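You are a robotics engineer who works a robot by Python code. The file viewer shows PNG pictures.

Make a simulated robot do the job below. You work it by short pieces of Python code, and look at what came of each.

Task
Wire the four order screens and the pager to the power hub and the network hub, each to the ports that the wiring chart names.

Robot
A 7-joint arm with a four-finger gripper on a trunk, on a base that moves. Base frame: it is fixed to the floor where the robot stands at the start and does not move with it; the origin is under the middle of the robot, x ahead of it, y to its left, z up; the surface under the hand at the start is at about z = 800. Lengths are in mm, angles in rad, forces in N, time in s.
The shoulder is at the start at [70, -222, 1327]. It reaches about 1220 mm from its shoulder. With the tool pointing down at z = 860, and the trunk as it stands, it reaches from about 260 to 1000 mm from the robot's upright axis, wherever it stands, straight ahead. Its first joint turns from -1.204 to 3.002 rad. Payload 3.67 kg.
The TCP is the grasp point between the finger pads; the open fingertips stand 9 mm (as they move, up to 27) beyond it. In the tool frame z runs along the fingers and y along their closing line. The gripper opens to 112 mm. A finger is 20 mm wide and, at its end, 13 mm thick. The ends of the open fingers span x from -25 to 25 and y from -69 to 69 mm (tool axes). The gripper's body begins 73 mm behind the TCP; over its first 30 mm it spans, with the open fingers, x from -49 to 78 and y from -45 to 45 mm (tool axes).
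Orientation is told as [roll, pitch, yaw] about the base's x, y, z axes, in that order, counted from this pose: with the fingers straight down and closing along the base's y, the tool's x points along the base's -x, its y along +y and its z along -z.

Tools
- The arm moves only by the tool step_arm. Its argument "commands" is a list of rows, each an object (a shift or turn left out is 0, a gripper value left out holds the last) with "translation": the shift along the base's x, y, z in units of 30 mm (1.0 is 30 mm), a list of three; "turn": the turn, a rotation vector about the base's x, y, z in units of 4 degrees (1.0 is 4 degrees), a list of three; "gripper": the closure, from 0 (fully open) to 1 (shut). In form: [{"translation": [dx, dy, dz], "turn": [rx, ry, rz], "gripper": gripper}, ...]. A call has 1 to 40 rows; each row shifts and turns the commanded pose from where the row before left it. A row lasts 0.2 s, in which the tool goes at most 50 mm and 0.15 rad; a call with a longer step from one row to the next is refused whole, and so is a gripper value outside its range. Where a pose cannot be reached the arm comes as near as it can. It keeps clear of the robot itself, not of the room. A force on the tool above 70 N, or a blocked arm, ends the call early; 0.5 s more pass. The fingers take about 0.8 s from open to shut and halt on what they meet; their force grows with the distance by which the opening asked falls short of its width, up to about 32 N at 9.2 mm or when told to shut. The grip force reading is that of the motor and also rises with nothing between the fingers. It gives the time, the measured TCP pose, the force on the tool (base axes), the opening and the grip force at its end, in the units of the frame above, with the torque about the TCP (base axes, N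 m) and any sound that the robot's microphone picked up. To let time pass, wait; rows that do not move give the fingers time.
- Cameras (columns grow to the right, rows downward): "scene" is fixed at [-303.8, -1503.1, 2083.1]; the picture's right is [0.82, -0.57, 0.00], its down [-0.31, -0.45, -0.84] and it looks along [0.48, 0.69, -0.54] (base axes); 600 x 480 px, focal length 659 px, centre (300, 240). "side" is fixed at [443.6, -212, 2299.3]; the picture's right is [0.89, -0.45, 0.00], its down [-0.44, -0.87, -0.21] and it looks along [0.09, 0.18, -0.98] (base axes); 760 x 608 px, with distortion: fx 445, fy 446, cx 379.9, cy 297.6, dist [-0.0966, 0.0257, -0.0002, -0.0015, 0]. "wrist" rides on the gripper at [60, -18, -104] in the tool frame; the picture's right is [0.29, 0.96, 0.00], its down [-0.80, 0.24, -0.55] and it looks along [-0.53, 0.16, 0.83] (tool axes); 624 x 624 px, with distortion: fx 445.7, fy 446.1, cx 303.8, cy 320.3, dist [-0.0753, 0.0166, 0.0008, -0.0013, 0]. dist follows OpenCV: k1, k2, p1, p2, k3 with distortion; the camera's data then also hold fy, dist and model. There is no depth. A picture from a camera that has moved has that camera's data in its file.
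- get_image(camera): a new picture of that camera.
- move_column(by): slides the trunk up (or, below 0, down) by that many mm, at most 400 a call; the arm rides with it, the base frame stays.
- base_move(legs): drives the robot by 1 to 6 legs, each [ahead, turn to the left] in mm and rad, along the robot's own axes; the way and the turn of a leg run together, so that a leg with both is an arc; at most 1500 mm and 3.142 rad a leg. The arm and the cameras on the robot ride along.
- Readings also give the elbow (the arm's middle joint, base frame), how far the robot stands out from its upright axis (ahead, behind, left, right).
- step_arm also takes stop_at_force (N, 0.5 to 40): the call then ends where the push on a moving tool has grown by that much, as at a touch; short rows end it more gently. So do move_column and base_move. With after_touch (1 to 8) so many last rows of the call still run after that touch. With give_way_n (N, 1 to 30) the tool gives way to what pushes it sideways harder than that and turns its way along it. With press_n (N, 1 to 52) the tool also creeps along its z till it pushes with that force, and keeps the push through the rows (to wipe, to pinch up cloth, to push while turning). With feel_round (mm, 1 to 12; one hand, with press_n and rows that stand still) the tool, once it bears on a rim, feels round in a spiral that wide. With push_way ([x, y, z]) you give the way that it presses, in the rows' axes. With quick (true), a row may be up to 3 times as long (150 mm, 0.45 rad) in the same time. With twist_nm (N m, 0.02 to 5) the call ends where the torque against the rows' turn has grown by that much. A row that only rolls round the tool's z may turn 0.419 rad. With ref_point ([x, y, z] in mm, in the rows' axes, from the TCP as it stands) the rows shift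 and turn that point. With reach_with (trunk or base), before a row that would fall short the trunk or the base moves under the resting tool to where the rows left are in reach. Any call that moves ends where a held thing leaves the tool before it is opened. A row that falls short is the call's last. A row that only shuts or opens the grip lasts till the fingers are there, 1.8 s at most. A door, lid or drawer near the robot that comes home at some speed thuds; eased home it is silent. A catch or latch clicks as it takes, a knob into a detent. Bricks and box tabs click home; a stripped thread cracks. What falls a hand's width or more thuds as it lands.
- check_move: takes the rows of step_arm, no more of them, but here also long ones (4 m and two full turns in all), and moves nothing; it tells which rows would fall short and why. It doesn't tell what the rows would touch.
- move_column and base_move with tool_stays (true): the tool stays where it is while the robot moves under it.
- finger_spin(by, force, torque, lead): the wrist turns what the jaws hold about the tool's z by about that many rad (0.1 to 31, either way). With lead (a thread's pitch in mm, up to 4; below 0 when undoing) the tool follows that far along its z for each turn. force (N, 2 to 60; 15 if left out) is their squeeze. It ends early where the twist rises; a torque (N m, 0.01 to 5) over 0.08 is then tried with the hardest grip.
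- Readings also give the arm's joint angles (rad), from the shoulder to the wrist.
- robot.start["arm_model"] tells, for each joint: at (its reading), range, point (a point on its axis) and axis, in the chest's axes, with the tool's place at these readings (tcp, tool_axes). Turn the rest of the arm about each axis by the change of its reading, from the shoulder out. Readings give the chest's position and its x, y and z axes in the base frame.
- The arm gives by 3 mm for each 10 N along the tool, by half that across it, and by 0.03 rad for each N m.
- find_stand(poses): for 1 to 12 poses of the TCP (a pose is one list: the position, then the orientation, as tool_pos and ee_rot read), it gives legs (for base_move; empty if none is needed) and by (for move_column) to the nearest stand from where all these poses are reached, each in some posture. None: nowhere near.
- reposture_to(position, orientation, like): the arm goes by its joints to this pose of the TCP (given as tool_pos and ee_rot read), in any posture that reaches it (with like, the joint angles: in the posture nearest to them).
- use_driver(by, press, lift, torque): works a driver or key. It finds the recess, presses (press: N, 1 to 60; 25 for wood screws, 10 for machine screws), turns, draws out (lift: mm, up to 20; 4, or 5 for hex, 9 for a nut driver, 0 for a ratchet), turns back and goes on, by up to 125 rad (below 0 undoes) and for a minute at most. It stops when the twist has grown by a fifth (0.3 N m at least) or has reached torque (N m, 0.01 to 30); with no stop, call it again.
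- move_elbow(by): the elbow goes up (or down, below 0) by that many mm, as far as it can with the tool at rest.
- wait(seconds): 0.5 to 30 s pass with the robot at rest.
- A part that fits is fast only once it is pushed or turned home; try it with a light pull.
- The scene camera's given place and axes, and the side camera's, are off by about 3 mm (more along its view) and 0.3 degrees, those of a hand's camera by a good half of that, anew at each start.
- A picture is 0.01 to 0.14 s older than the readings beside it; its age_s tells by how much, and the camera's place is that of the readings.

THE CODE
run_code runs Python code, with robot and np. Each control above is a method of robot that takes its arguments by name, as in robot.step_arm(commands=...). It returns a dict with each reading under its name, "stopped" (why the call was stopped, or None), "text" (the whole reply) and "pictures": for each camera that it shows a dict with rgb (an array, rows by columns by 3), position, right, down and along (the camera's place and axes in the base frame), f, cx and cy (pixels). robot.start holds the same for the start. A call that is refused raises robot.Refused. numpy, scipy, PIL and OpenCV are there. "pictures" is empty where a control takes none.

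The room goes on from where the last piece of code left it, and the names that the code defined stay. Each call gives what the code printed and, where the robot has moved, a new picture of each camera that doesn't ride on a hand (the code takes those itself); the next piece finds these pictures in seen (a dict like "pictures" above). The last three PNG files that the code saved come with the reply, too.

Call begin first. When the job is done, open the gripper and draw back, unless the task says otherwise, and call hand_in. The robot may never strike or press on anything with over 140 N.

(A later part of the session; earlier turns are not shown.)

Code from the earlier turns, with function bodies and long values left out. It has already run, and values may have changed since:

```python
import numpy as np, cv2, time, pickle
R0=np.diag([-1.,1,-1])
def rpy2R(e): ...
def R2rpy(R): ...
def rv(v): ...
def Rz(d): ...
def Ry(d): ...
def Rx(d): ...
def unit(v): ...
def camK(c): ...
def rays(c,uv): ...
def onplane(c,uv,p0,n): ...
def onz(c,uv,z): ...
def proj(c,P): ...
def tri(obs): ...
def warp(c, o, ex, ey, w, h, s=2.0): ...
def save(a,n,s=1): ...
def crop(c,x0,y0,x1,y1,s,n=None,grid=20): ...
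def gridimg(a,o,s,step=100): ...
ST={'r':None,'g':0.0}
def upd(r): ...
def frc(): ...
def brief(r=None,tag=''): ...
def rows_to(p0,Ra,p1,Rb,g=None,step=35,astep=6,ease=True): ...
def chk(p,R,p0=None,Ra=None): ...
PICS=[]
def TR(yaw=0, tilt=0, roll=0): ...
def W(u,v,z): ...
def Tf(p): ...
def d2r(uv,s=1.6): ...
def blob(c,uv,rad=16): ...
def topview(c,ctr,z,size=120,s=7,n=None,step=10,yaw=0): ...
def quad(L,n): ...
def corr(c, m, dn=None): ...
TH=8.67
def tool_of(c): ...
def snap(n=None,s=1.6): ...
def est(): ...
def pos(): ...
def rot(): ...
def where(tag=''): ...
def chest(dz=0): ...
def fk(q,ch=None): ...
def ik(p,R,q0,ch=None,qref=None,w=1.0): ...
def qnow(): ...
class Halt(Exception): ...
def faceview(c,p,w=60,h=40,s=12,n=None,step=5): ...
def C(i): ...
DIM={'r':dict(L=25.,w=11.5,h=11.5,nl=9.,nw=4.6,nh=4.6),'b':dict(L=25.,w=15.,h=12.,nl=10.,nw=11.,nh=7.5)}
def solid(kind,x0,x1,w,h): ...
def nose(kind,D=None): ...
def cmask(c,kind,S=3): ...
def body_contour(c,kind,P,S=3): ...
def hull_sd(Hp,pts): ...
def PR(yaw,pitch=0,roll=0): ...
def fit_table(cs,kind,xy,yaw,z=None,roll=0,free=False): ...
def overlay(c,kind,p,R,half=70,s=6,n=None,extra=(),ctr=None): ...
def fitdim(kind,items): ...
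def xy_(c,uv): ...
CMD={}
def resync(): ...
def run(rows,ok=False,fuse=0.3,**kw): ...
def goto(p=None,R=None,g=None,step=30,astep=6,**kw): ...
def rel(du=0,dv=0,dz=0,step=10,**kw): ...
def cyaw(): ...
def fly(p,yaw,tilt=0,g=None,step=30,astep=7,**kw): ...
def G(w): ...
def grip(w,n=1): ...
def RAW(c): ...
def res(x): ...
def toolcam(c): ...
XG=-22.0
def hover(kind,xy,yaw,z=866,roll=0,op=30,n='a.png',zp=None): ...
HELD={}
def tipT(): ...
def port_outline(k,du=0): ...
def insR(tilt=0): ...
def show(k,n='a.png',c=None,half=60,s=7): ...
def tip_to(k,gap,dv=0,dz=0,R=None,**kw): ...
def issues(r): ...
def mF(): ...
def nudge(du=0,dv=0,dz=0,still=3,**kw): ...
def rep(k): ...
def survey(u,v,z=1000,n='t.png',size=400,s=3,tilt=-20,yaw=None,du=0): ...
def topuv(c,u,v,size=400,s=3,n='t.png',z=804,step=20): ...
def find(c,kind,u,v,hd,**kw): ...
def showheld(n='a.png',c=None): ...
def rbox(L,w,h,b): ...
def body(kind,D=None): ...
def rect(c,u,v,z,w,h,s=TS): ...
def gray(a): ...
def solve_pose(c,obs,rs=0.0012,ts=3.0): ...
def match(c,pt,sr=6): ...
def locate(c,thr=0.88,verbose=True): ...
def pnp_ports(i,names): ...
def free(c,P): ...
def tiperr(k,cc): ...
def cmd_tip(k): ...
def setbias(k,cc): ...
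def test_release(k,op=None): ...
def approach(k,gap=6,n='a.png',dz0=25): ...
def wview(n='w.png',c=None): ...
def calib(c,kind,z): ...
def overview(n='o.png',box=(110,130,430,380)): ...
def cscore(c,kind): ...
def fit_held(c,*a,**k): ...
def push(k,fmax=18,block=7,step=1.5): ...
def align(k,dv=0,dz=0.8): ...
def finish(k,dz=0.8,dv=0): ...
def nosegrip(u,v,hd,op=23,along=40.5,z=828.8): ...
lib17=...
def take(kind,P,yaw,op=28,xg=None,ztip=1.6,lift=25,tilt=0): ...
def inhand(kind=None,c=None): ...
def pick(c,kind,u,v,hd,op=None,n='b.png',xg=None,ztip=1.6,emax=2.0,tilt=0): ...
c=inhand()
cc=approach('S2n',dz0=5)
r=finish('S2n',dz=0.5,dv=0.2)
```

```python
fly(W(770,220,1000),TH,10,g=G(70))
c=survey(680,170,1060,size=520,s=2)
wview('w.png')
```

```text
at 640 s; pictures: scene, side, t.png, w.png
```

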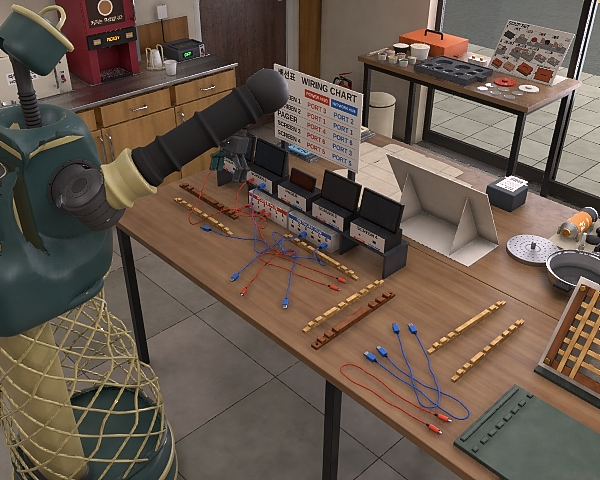

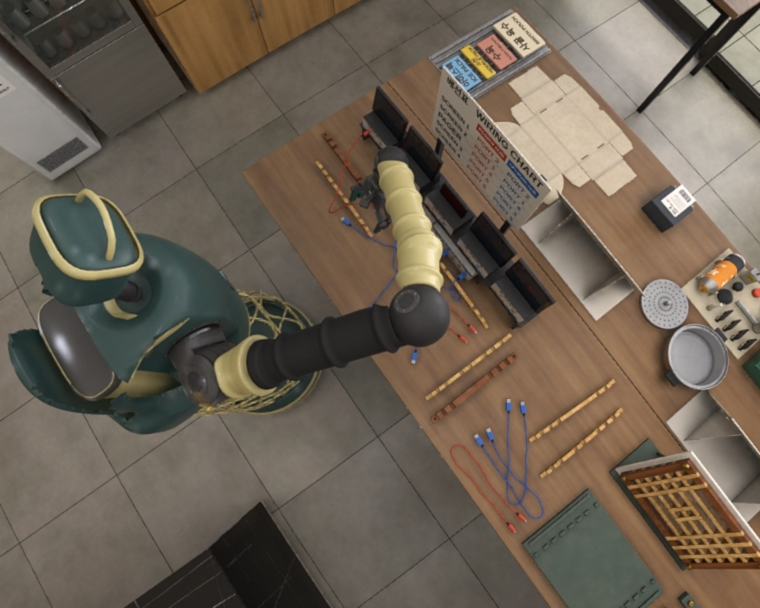

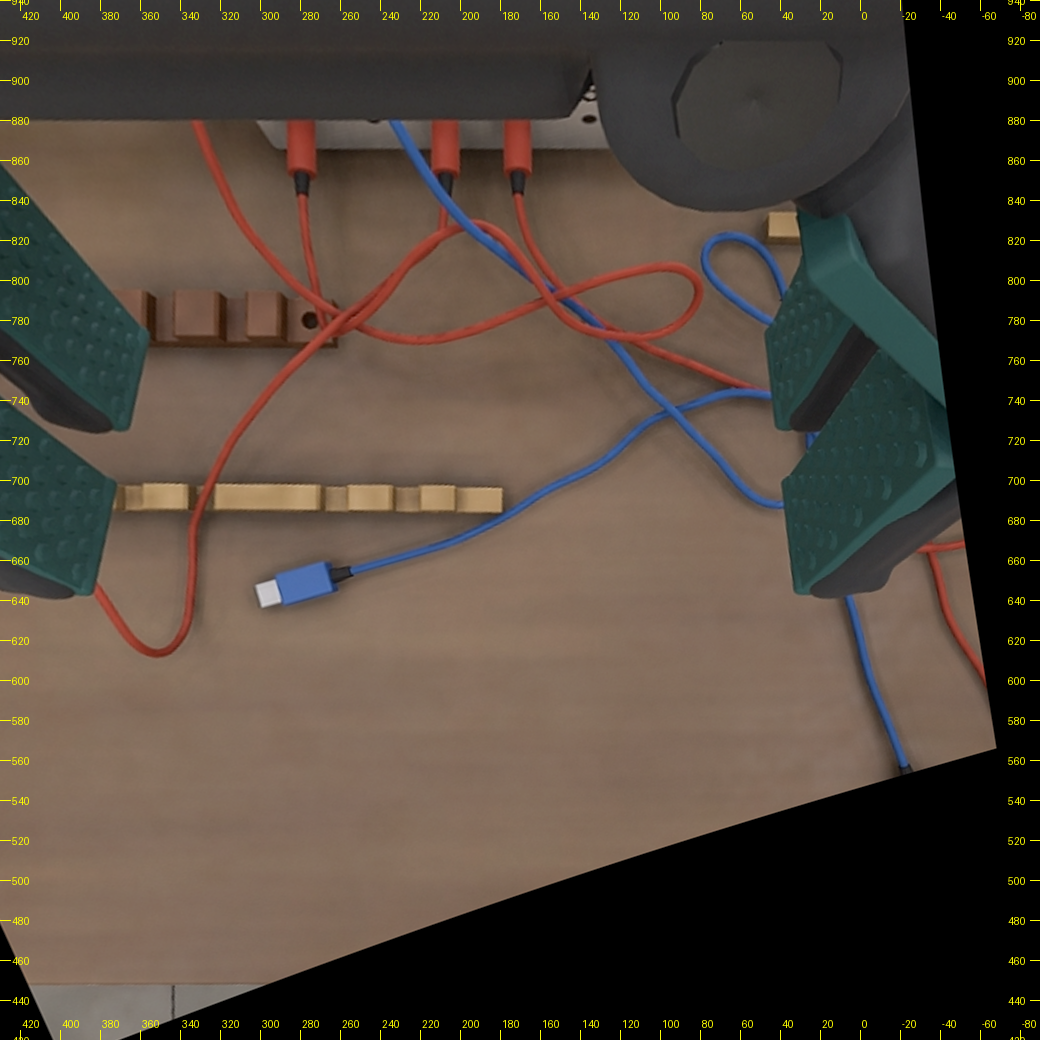

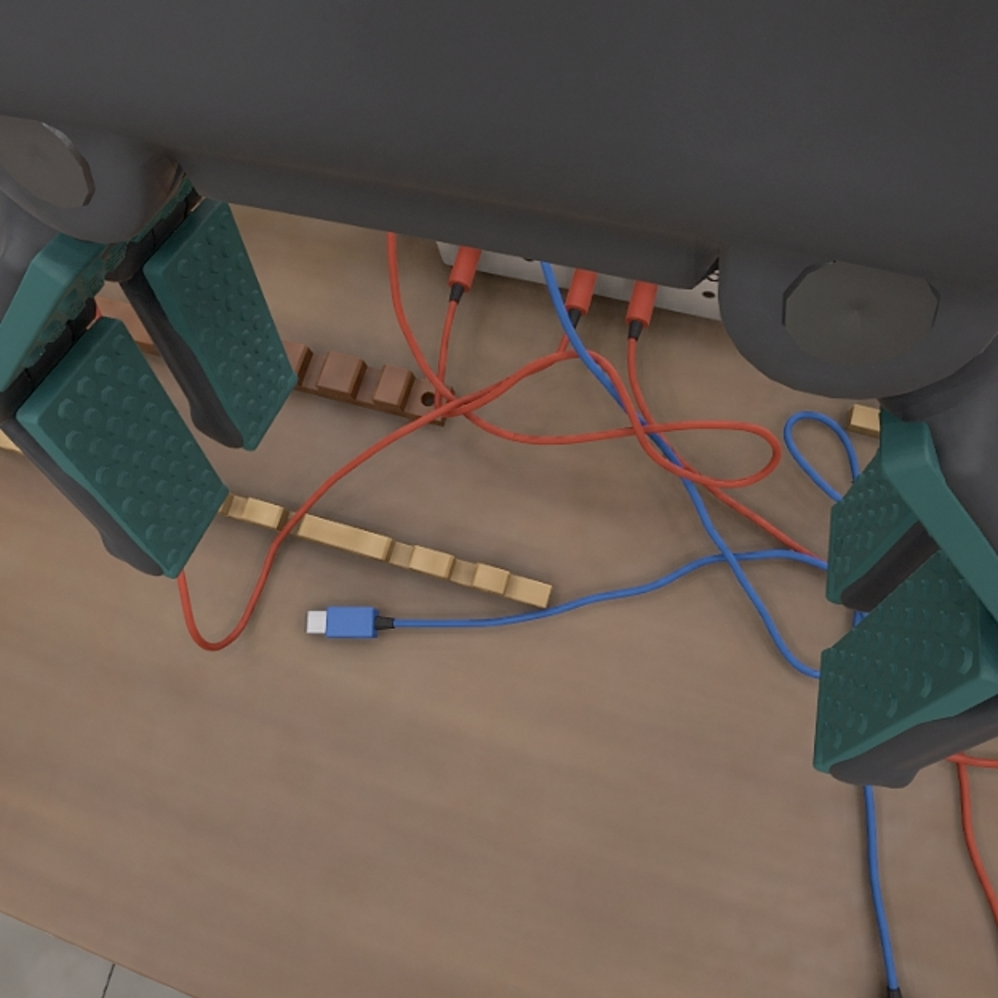

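```python
import inspect,glob
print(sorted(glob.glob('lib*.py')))
import re
src={}
for i in range(0,30):
    try: t=open(f'lib{i}.py').read()
    except: continue
    parts=re.split(r'(?m)^(?=def )',t)
    for p in parts:
        m=re.match(r'def (\w+)',p)
        if m: src[m.group(1)]=p
for k in ['fly','goto','rel','nudge','run','rows_to','survey','topuv','find','pick','inhand','nosegrip','approach','finish','align','push','test_release']:
    print(src.get(k,'## missing '+k))
```

```text
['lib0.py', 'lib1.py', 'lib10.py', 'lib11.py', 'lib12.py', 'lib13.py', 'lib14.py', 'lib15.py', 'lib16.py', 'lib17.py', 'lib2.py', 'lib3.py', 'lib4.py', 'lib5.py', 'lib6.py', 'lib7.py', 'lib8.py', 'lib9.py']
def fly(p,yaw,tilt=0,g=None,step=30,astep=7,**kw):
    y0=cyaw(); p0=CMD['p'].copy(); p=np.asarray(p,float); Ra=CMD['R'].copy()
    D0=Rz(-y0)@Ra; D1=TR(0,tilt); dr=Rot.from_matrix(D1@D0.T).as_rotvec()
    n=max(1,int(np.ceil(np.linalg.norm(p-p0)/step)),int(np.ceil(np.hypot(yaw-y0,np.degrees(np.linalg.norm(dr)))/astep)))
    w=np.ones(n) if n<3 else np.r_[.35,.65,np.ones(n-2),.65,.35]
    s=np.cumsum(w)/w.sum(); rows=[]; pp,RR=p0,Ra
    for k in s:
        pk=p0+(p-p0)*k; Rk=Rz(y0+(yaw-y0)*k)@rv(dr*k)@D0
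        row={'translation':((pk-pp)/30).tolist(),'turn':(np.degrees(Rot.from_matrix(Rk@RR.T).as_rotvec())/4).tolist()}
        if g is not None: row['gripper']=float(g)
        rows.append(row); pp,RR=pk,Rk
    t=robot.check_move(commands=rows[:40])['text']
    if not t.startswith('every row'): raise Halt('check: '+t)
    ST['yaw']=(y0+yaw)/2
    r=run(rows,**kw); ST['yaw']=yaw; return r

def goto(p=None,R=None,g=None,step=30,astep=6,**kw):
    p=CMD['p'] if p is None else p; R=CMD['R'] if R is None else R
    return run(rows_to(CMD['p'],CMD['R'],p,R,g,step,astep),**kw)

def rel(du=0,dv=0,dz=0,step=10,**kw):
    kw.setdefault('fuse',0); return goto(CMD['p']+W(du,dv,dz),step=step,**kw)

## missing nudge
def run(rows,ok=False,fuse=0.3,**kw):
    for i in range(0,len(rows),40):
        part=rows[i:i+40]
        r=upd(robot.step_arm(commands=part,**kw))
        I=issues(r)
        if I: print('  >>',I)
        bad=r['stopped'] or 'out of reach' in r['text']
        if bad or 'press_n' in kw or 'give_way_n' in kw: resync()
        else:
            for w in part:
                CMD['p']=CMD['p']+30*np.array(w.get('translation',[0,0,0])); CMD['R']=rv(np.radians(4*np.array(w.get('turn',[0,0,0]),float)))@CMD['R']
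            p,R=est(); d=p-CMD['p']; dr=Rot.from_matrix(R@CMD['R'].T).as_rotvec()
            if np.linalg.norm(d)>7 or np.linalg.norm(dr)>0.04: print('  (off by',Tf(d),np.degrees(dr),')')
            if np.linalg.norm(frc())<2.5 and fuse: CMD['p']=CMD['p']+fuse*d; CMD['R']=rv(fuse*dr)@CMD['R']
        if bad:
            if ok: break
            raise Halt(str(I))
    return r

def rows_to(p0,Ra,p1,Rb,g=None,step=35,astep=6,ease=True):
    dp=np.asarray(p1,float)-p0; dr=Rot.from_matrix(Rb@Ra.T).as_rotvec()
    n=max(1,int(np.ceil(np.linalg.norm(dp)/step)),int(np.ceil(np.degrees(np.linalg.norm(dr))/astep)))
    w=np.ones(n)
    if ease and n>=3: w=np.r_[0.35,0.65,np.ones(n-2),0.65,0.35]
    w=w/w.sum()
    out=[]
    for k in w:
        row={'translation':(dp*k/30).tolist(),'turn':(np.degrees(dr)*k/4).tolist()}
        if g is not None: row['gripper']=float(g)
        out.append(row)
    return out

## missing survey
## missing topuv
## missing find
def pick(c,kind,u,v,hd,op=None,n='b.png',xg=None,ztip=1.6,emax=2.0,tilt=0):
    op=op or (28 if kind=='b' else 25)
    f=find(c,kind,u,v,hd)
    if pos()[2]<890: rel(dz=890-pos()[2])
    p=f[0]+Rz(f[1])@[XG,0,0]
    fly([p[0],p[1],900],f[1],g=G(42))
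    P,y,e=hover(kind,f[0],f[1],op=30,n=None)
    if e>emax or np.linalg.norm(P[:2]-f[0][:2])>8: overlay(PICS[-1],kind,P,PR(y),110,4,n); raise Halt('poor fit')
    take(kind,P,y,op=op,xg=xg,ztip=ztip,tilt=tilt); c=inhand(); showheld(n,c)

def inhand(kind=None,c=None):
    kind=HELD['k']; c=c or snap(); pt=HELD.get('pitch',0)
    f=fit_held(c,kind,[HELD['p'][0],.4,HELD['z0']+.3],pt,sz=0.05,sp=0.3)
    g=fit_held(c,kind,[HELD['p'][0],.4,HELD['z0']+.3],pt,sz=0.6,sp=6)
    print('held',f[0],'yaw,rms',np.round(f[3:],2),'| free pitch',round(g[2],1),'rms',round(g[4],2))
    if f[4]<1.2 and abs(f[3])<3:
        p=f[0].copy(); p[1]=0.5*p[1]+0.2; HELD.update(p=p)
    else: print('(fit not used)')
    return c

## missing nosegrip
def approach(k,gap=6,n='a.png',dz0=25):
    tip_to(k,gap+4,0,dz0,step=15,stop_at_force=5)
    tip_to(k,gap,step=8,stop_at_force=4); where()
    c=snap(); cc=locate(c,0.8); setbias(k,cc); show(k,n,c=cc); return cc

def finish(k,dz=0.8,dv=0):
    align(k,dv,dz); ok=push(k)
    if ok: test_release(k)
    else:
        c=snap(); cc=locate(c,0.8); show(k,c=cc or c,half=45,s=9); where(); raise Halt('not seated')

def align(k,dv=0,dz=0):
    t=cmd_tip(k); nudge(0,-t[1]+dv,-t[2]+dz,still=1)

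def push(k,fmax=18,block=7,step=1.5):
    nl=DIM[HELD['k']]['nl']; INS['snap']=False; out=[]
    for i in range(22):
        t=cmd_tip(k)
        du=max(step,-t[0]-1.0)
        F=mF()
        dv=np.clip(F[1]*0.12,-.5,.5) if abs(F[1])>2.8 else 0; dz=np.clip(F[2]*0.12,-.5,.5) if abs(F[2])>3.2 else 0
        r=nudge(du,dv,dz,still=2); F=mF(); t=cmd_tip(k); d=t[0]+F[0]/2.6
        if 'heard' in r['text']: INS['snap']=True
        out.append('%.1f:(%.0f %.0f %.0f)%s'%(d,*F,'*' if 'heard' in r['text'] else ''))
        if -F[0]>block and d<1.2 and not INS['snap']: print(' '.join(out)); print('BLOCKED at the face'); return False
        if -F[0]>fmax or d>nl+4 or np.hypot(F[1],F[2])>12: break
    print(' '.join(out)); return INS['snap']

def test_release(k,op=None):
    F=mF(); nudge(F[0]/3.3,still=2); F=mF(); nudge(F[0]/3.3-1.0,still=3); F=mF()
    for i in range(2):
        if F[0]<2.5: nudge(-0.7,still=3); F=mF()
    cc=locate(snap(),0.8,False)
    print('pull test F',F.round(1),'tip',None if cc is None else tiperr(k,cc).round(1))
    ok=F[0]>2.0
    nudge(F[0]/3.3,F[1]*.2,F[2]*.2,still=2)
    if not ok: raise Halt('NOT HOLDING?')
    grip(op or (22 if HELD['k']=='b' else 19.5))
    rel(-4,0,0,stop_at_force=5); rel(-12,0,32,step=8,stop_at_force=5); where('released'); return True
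at 640 s; pictures: none, as the robot has not moved
```

```python
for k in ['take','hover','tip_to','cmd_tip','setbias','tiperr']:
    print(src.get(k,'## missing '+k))
c1=c
c=survey(680,-20,1080,size=520,s=2)
wview('w.png')
```

```text
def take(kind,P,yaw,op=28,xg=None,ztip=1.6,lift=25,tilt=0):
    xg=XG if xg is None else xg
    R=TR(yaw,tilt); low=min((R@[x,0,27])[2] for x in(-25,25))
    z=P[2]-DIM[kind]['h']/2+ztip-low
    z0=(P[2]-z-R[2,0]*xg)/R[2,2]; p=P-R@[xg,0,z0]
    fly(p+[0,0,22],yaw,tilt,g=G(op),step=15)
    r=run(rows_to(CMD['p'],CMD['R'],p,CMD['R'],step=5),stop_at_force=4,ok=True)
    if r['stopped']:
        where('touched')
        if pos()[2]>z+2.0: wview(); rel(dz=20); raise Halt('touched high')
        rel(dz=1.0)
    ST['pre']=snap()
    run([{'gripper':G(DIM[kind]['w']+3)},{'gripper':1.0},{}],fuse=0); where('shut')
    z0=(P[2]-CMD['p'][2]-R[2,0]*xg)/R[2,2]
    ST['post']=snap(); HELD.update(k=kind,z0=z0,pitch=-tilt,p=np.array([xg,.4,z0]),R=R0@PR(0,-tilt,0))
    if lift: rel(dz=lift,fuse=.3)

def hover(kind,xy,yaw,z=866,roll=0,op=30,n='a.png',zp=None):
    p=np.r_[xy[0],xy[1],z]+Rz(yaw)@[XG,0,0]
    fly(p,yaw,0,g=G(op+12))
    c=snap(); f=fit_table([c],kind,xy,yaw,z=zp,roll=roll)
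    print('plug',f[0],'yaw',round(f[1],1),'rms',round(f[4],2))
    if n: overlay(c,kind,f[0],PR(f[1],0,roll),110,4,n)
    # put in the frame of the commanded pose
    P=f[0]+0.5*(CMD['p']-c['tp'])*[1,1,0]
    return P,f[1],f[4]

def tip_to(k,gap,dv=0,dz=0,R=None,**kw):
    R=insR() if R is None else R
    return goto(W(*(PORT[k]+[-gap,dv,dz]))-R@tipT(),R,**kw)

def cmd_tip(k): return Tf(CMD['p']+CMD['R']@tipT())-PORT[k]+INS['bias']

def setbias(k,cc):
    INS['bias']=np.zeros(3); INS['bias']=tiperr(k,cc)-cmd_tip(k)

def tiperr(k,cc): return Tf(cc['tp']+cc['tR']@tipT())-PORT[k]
at 642 s; pictures: scene, side, t.png, w.png
```

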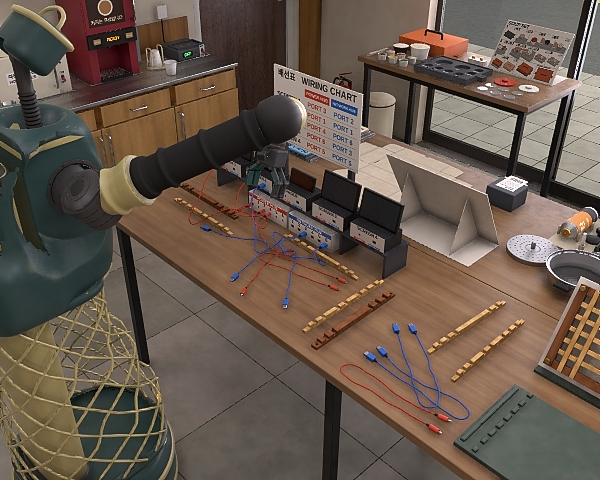

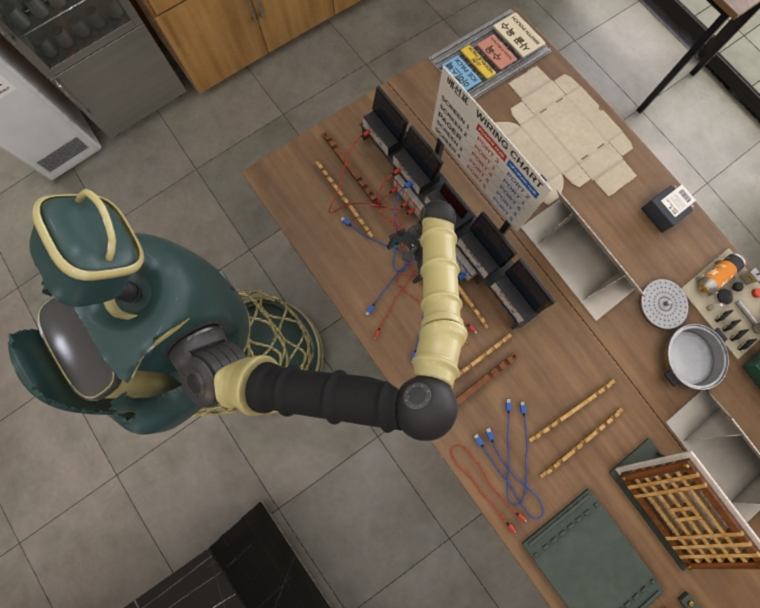

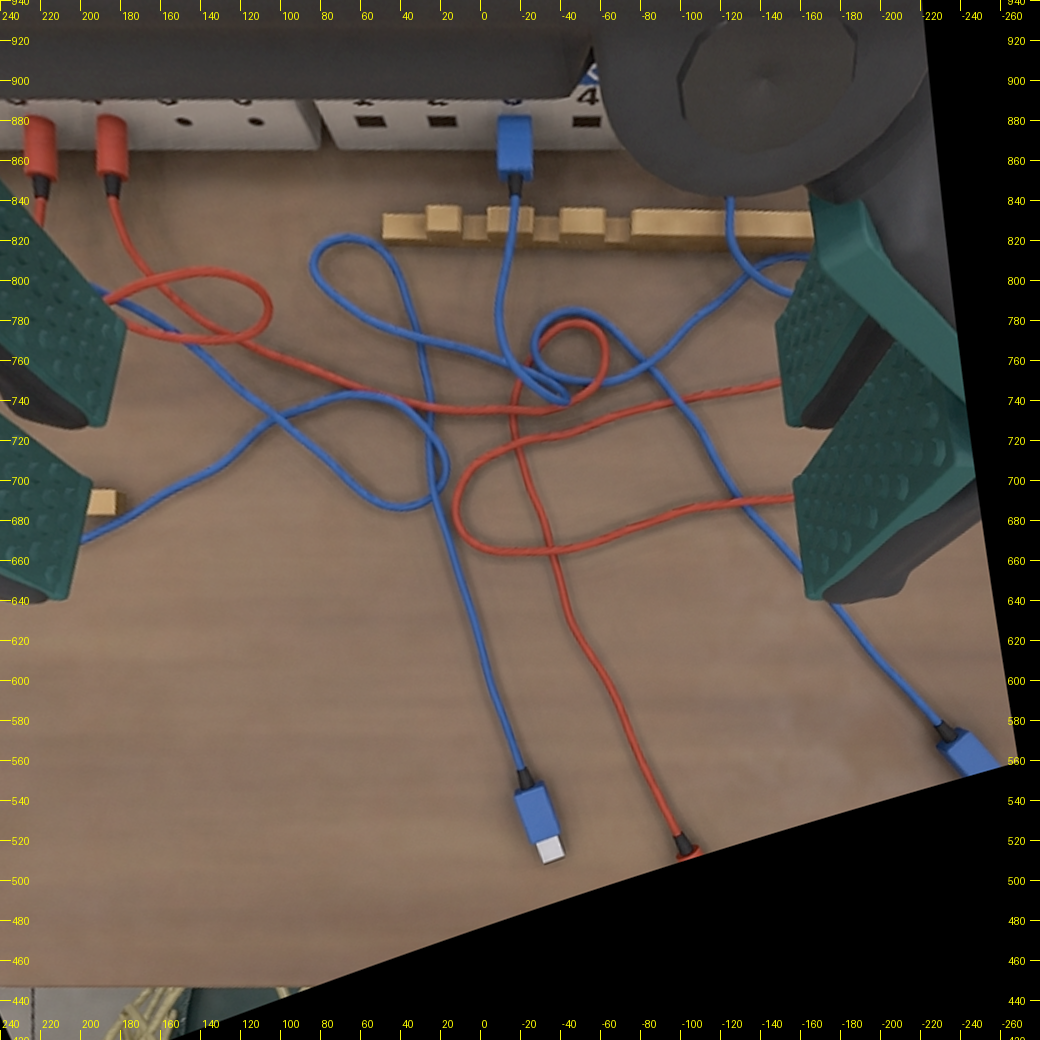

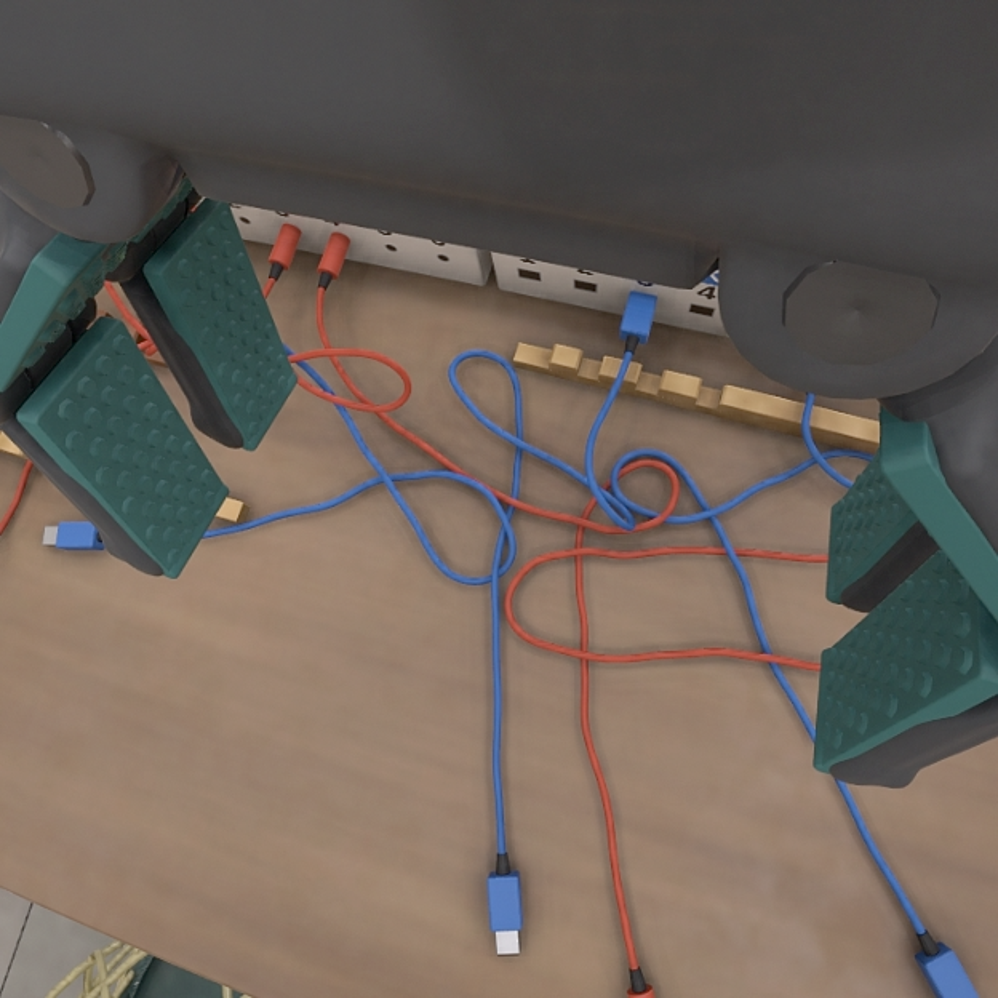

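```python
fly(W(640,240,980),TH+60,0,g=G(60))
pick(c1,'b',649,280,104,op=25)
where()
```

```text
found uv [648.6 276.5 805.5] heading 105.3 rms 0.3
plug [599.78 372.26 805.5 ] yaw 114.3 rms 0.67
shut t 652.1 uvz [654.9 256.3 827.8] rpy [  0.   -0.1 105.3] F [ 0.3 -0.  -0.4] T [-0.01  0.    0.02] w 16.1 ff 31.7 j [1.78, 0.3, 0.89, 1.91, -1.56, -0.92, -0.28] 
held [-22.03   0.67  23.05] yaw,rms [-2.36  0.66] | free pitch -1.4 rms 0.53
 t 653.6 uvz [655.8 256.7 851.4] rpy [  0.   -0.2 105.5] F [1.1 0.1 0.4] T [ 0.03 -0.   -0.04] w 16.1 ff 31.4 j [1.81, 0.31, 0.91, 1.92, -1.53, -0.94, -0.29]
at 654 s; pictures: scene, side, b.png
```

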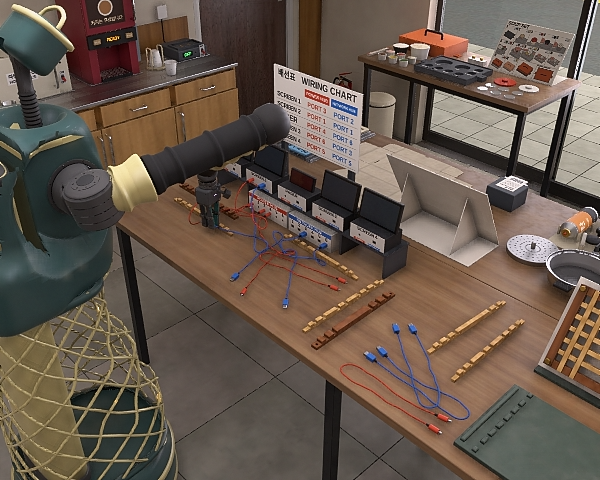

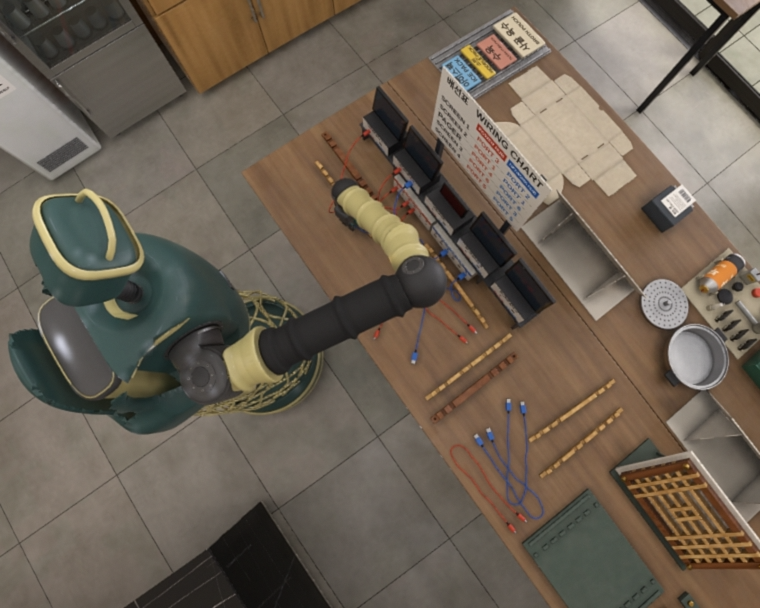

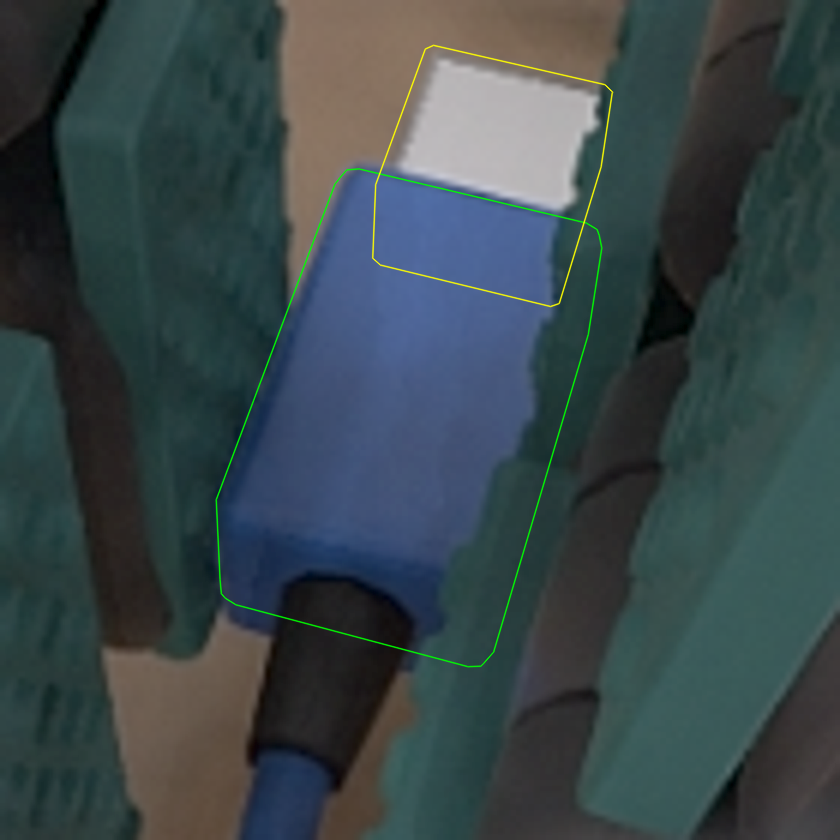

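```python
fly(W(630,210,890),TH+80,0,step=20)
fly(W(650,90,910),TH+20,0,step=20)
fly(W(700,55,910),TH,0,step=20)
fly(W(785,49,895),TH,0,step=20); where()
c=inhand(); showheld('b.png',c); wview('w.png')
```

```text
t 661.5 uvz [785.1  49.4 896.2] rpy [-0.1  0.   0.1] F [ 0.5 -0.2 -0.2] T [0.   0.01 0.  ] w 15.9 ff 31.7 j [1.91, 0.6, 0.81, 1.77, -1.37, -0.98, 1.03] 
held [-22.08   0.89  23.05] yaw,rms [-0.56  1.23] | free pitch -0.7 rms 1.23
(fit not used)
at 661 s; pictures: scene, side, b.png, w.png
```

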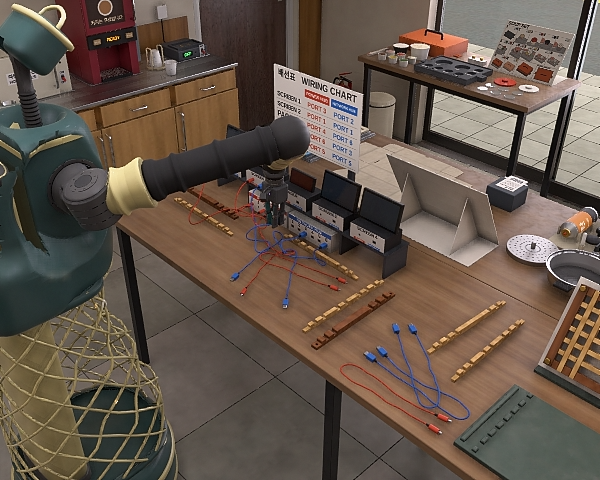

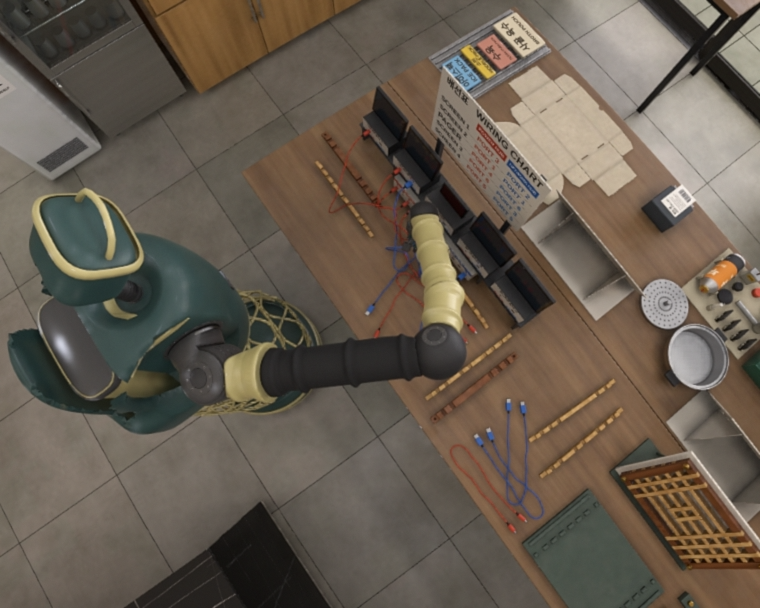

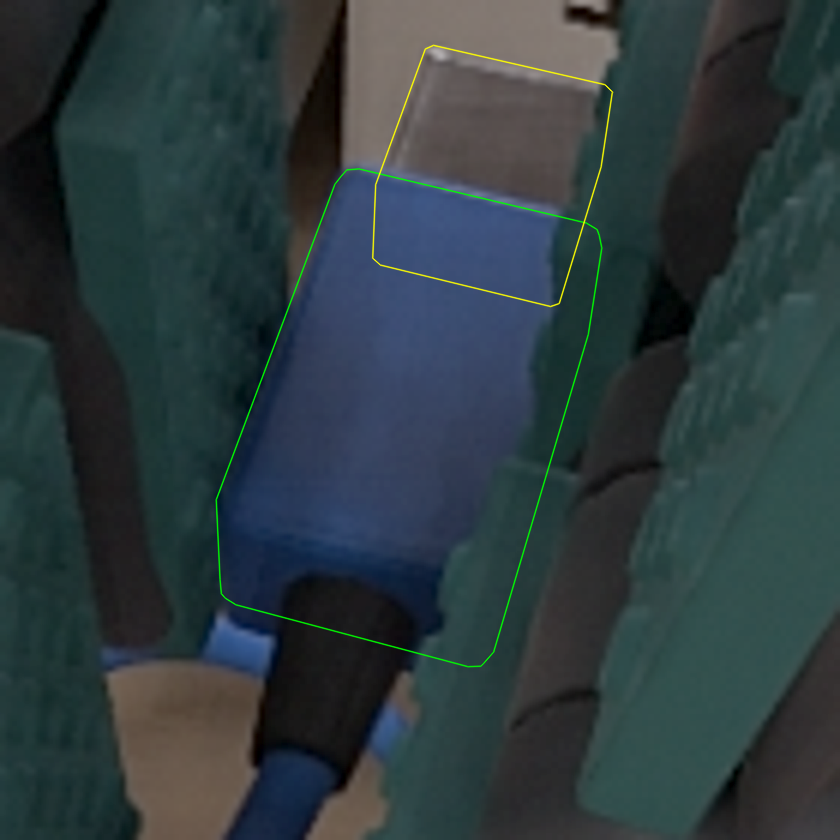

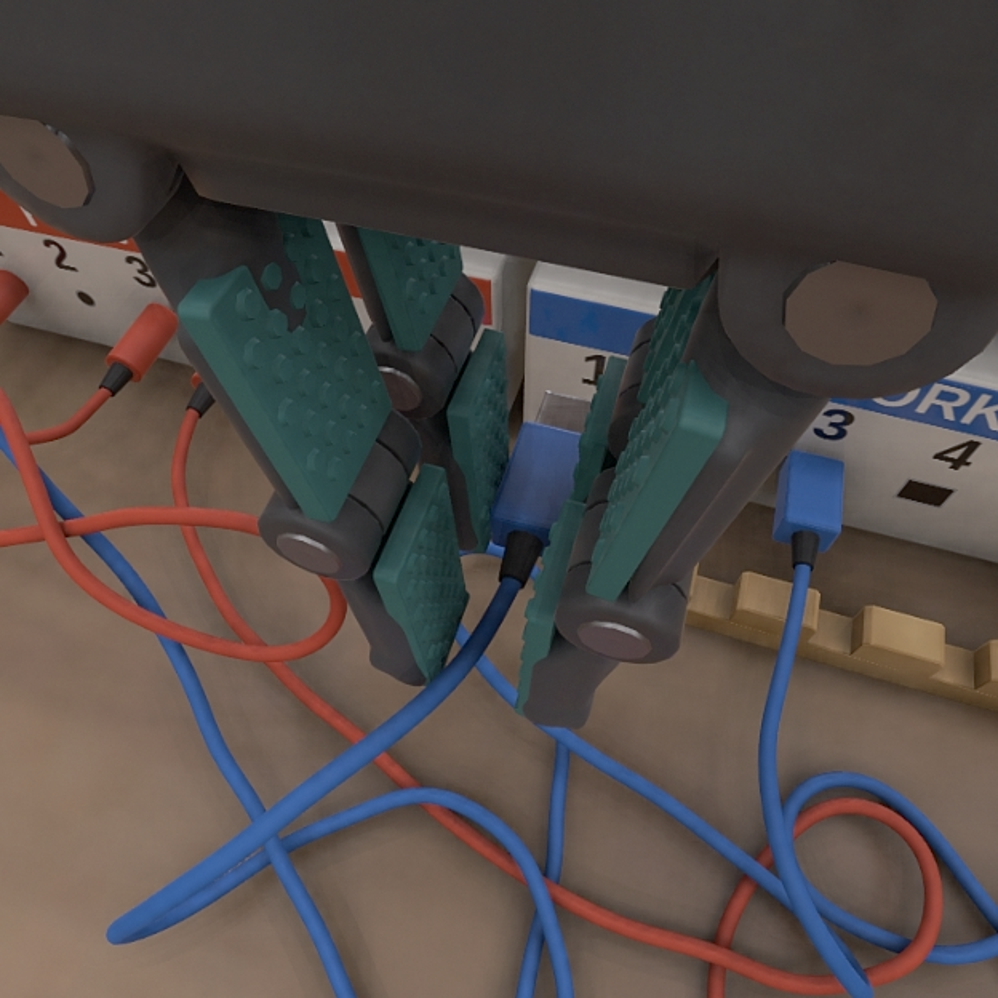

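```python
HELD['p'][1]=0.7
cc=approach('N1',dz0=20)
```

```text
t 665.1 uvz [816.9  48.3 849.1] rpy [-0.1 -0.  -0. ] F [ 0.3  0.3 -0.5] T [ 0.    0.01 -0.02] w 15.9 ff 31.8 j [1.83, 0.56, 0.81, 1.66, -1.36, -0.95, 0.97] 
located by ['N1d'] shift [ 1.2  -0.01  1.21] sd [2.17 0.41 2.1 ] res [0.]
tip-port (u,v,z) [-6.18  0.3   0.88] cmd [-6.36  0.04 -0.07]
at 665 s; pictures: scene, side, a.png
```

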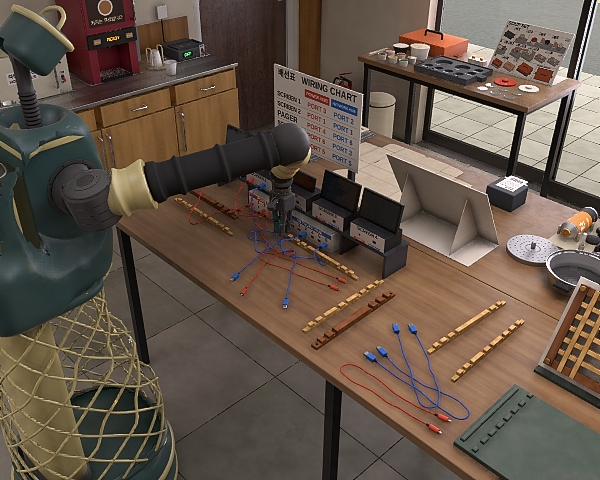

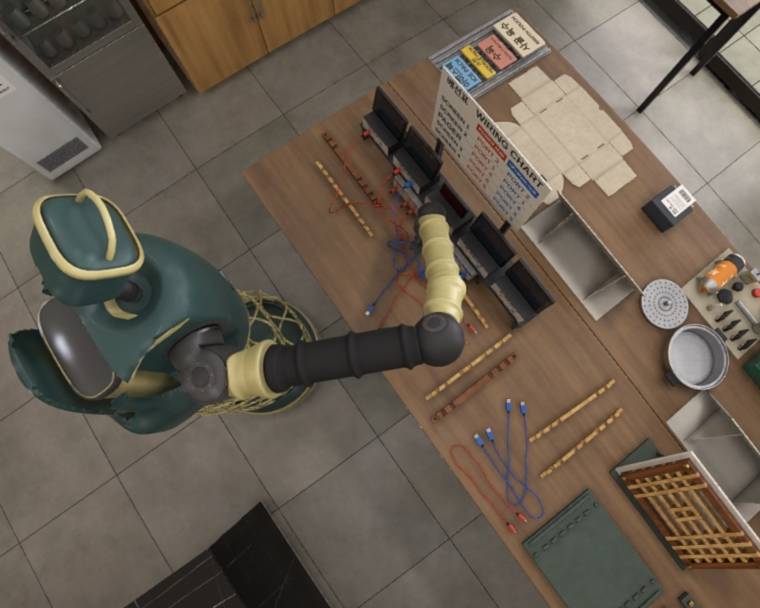

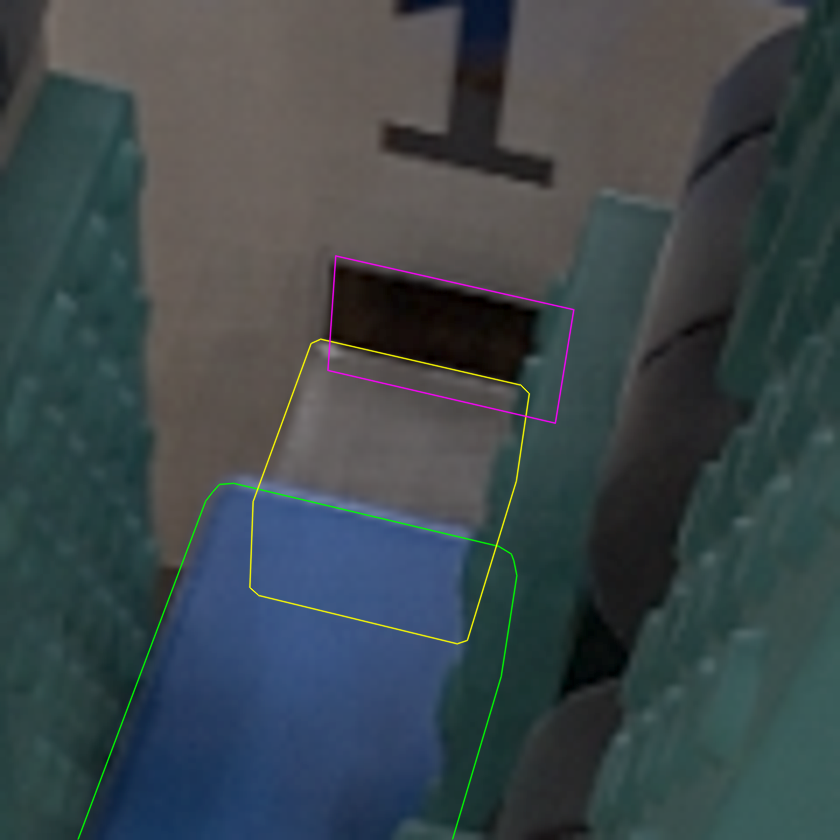

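```python
finish('N1',dz=0.6,dv=0.2)
fly(W(770,40,980),TH,0,g=G(70))
c=survey(700,20,1080,size=520,s=2)
wview('w.png')
```

```text
>> ['heard: snap']
-1.2:(-1 -0 2) -0.1:(-1 -0 2) 0.8:(-3 0 3) 2.6:(-2 0 2) 3.5:(-4 0 2) 4.0:(-7 0 4) 4.9:(-8 1 3) 6.2:(-9 0 3) 8.0:(-8 1 3) 9.5:(-8 1 2)* 9.3:(-12 0 3) 9.0:(-17 -0 6) 9.9:(-19 1 4)
pull test F [3.2 1.4 0.4] tip [10.8  0.2  0.6]
released t 680.4 uvz [818.7  48.3 881.1] rpy [-0.  0. -0.] F [0.2 0.5 0.8] T [ 0.02 -0.01  0.03] w 21.7 ff 0.1 j [1.86, 0.57, 0.83, 1.67, -1.35, -0.98, 0.97]
at 684 s; pictures: scene, side, t.png, w.png
```

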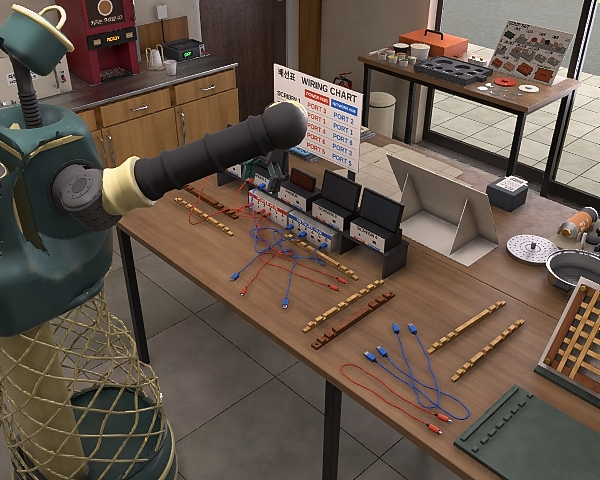

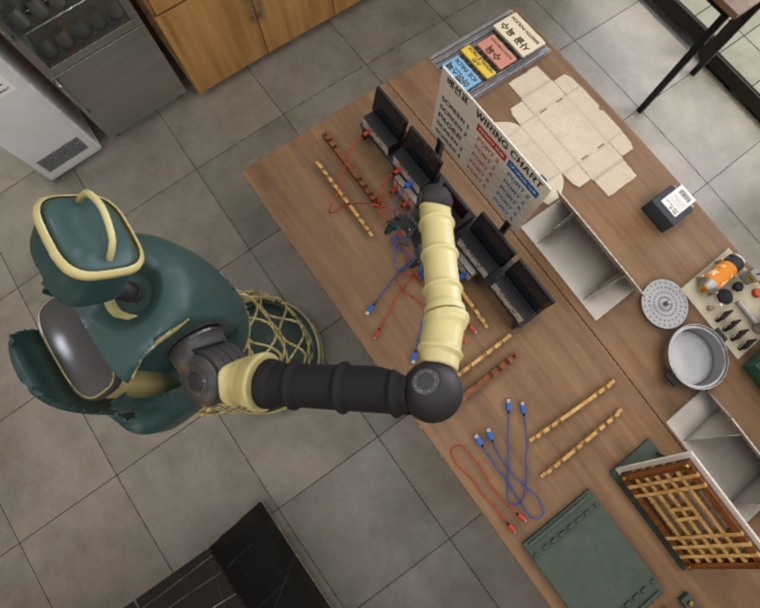

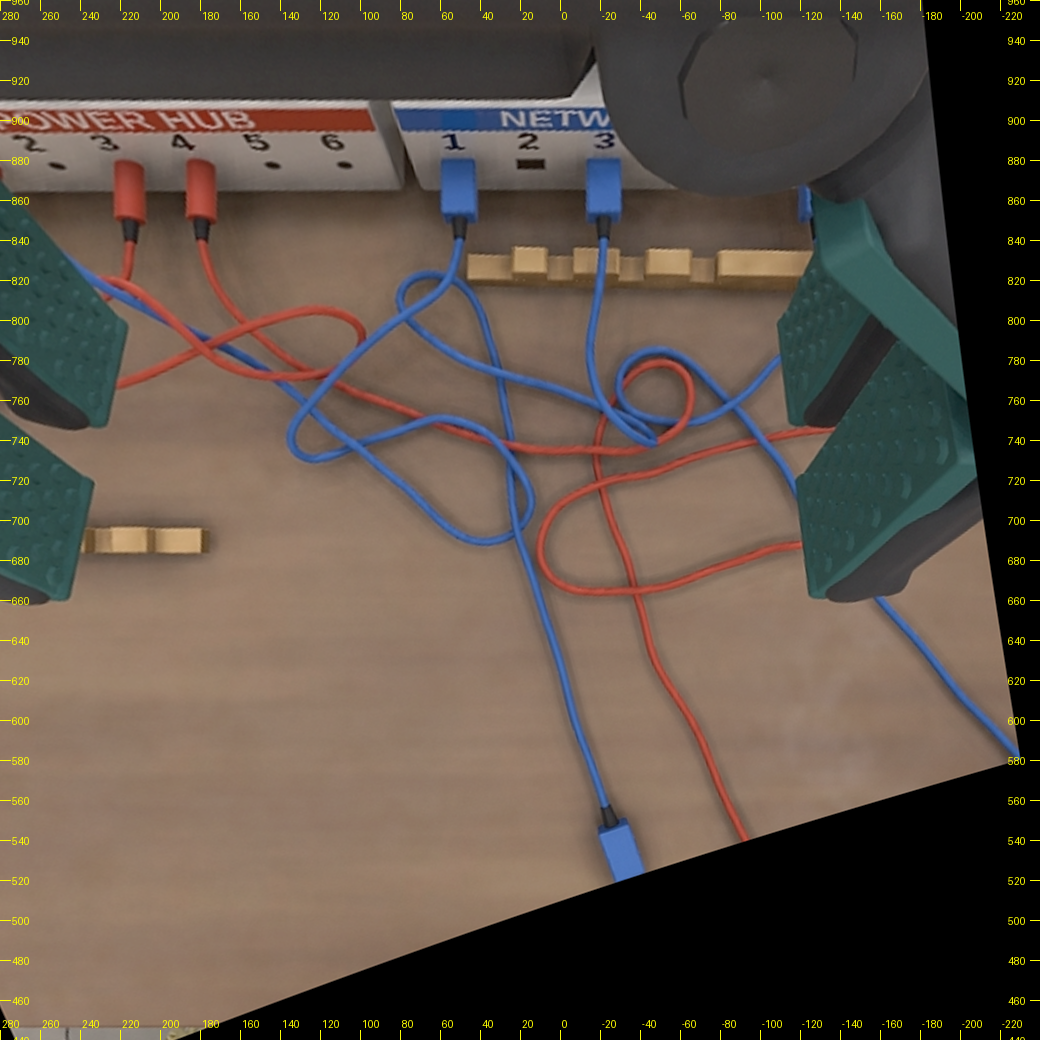

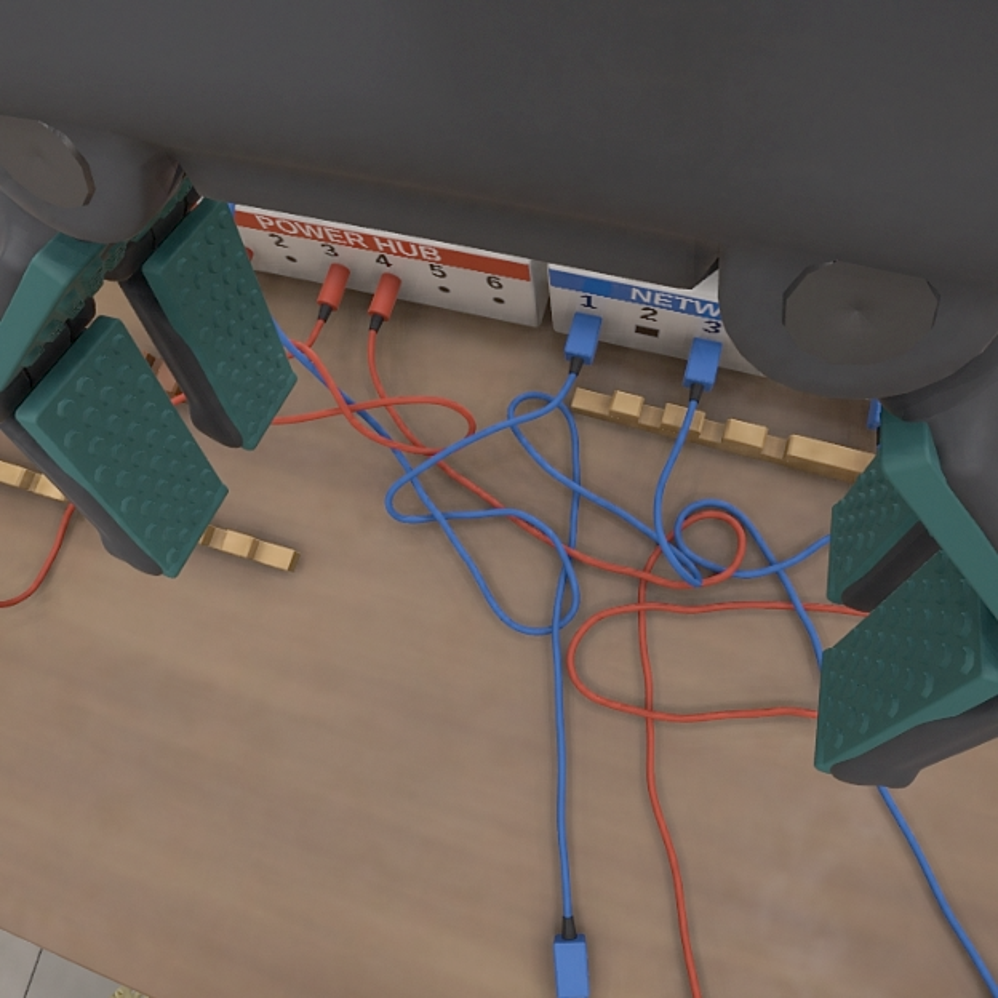

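```python
c=survey(680,-230,1080,size=520,s=2)
wview('w.png'); where()
```

```text
t 686.7 uvz [ 680.3 -229.8 1079.8] rpy [ 0.2 20.   0.1] F [ 0.2  0.4 -0.3] T [-0.02  0.01  0.  ] w 111.7 ff 0.0 j [2.26, 1.09, 0.75, 1.8, -1.13, -1.61, 0.56]
at 687 s; pictures: scene, side, t.png, w.png
```

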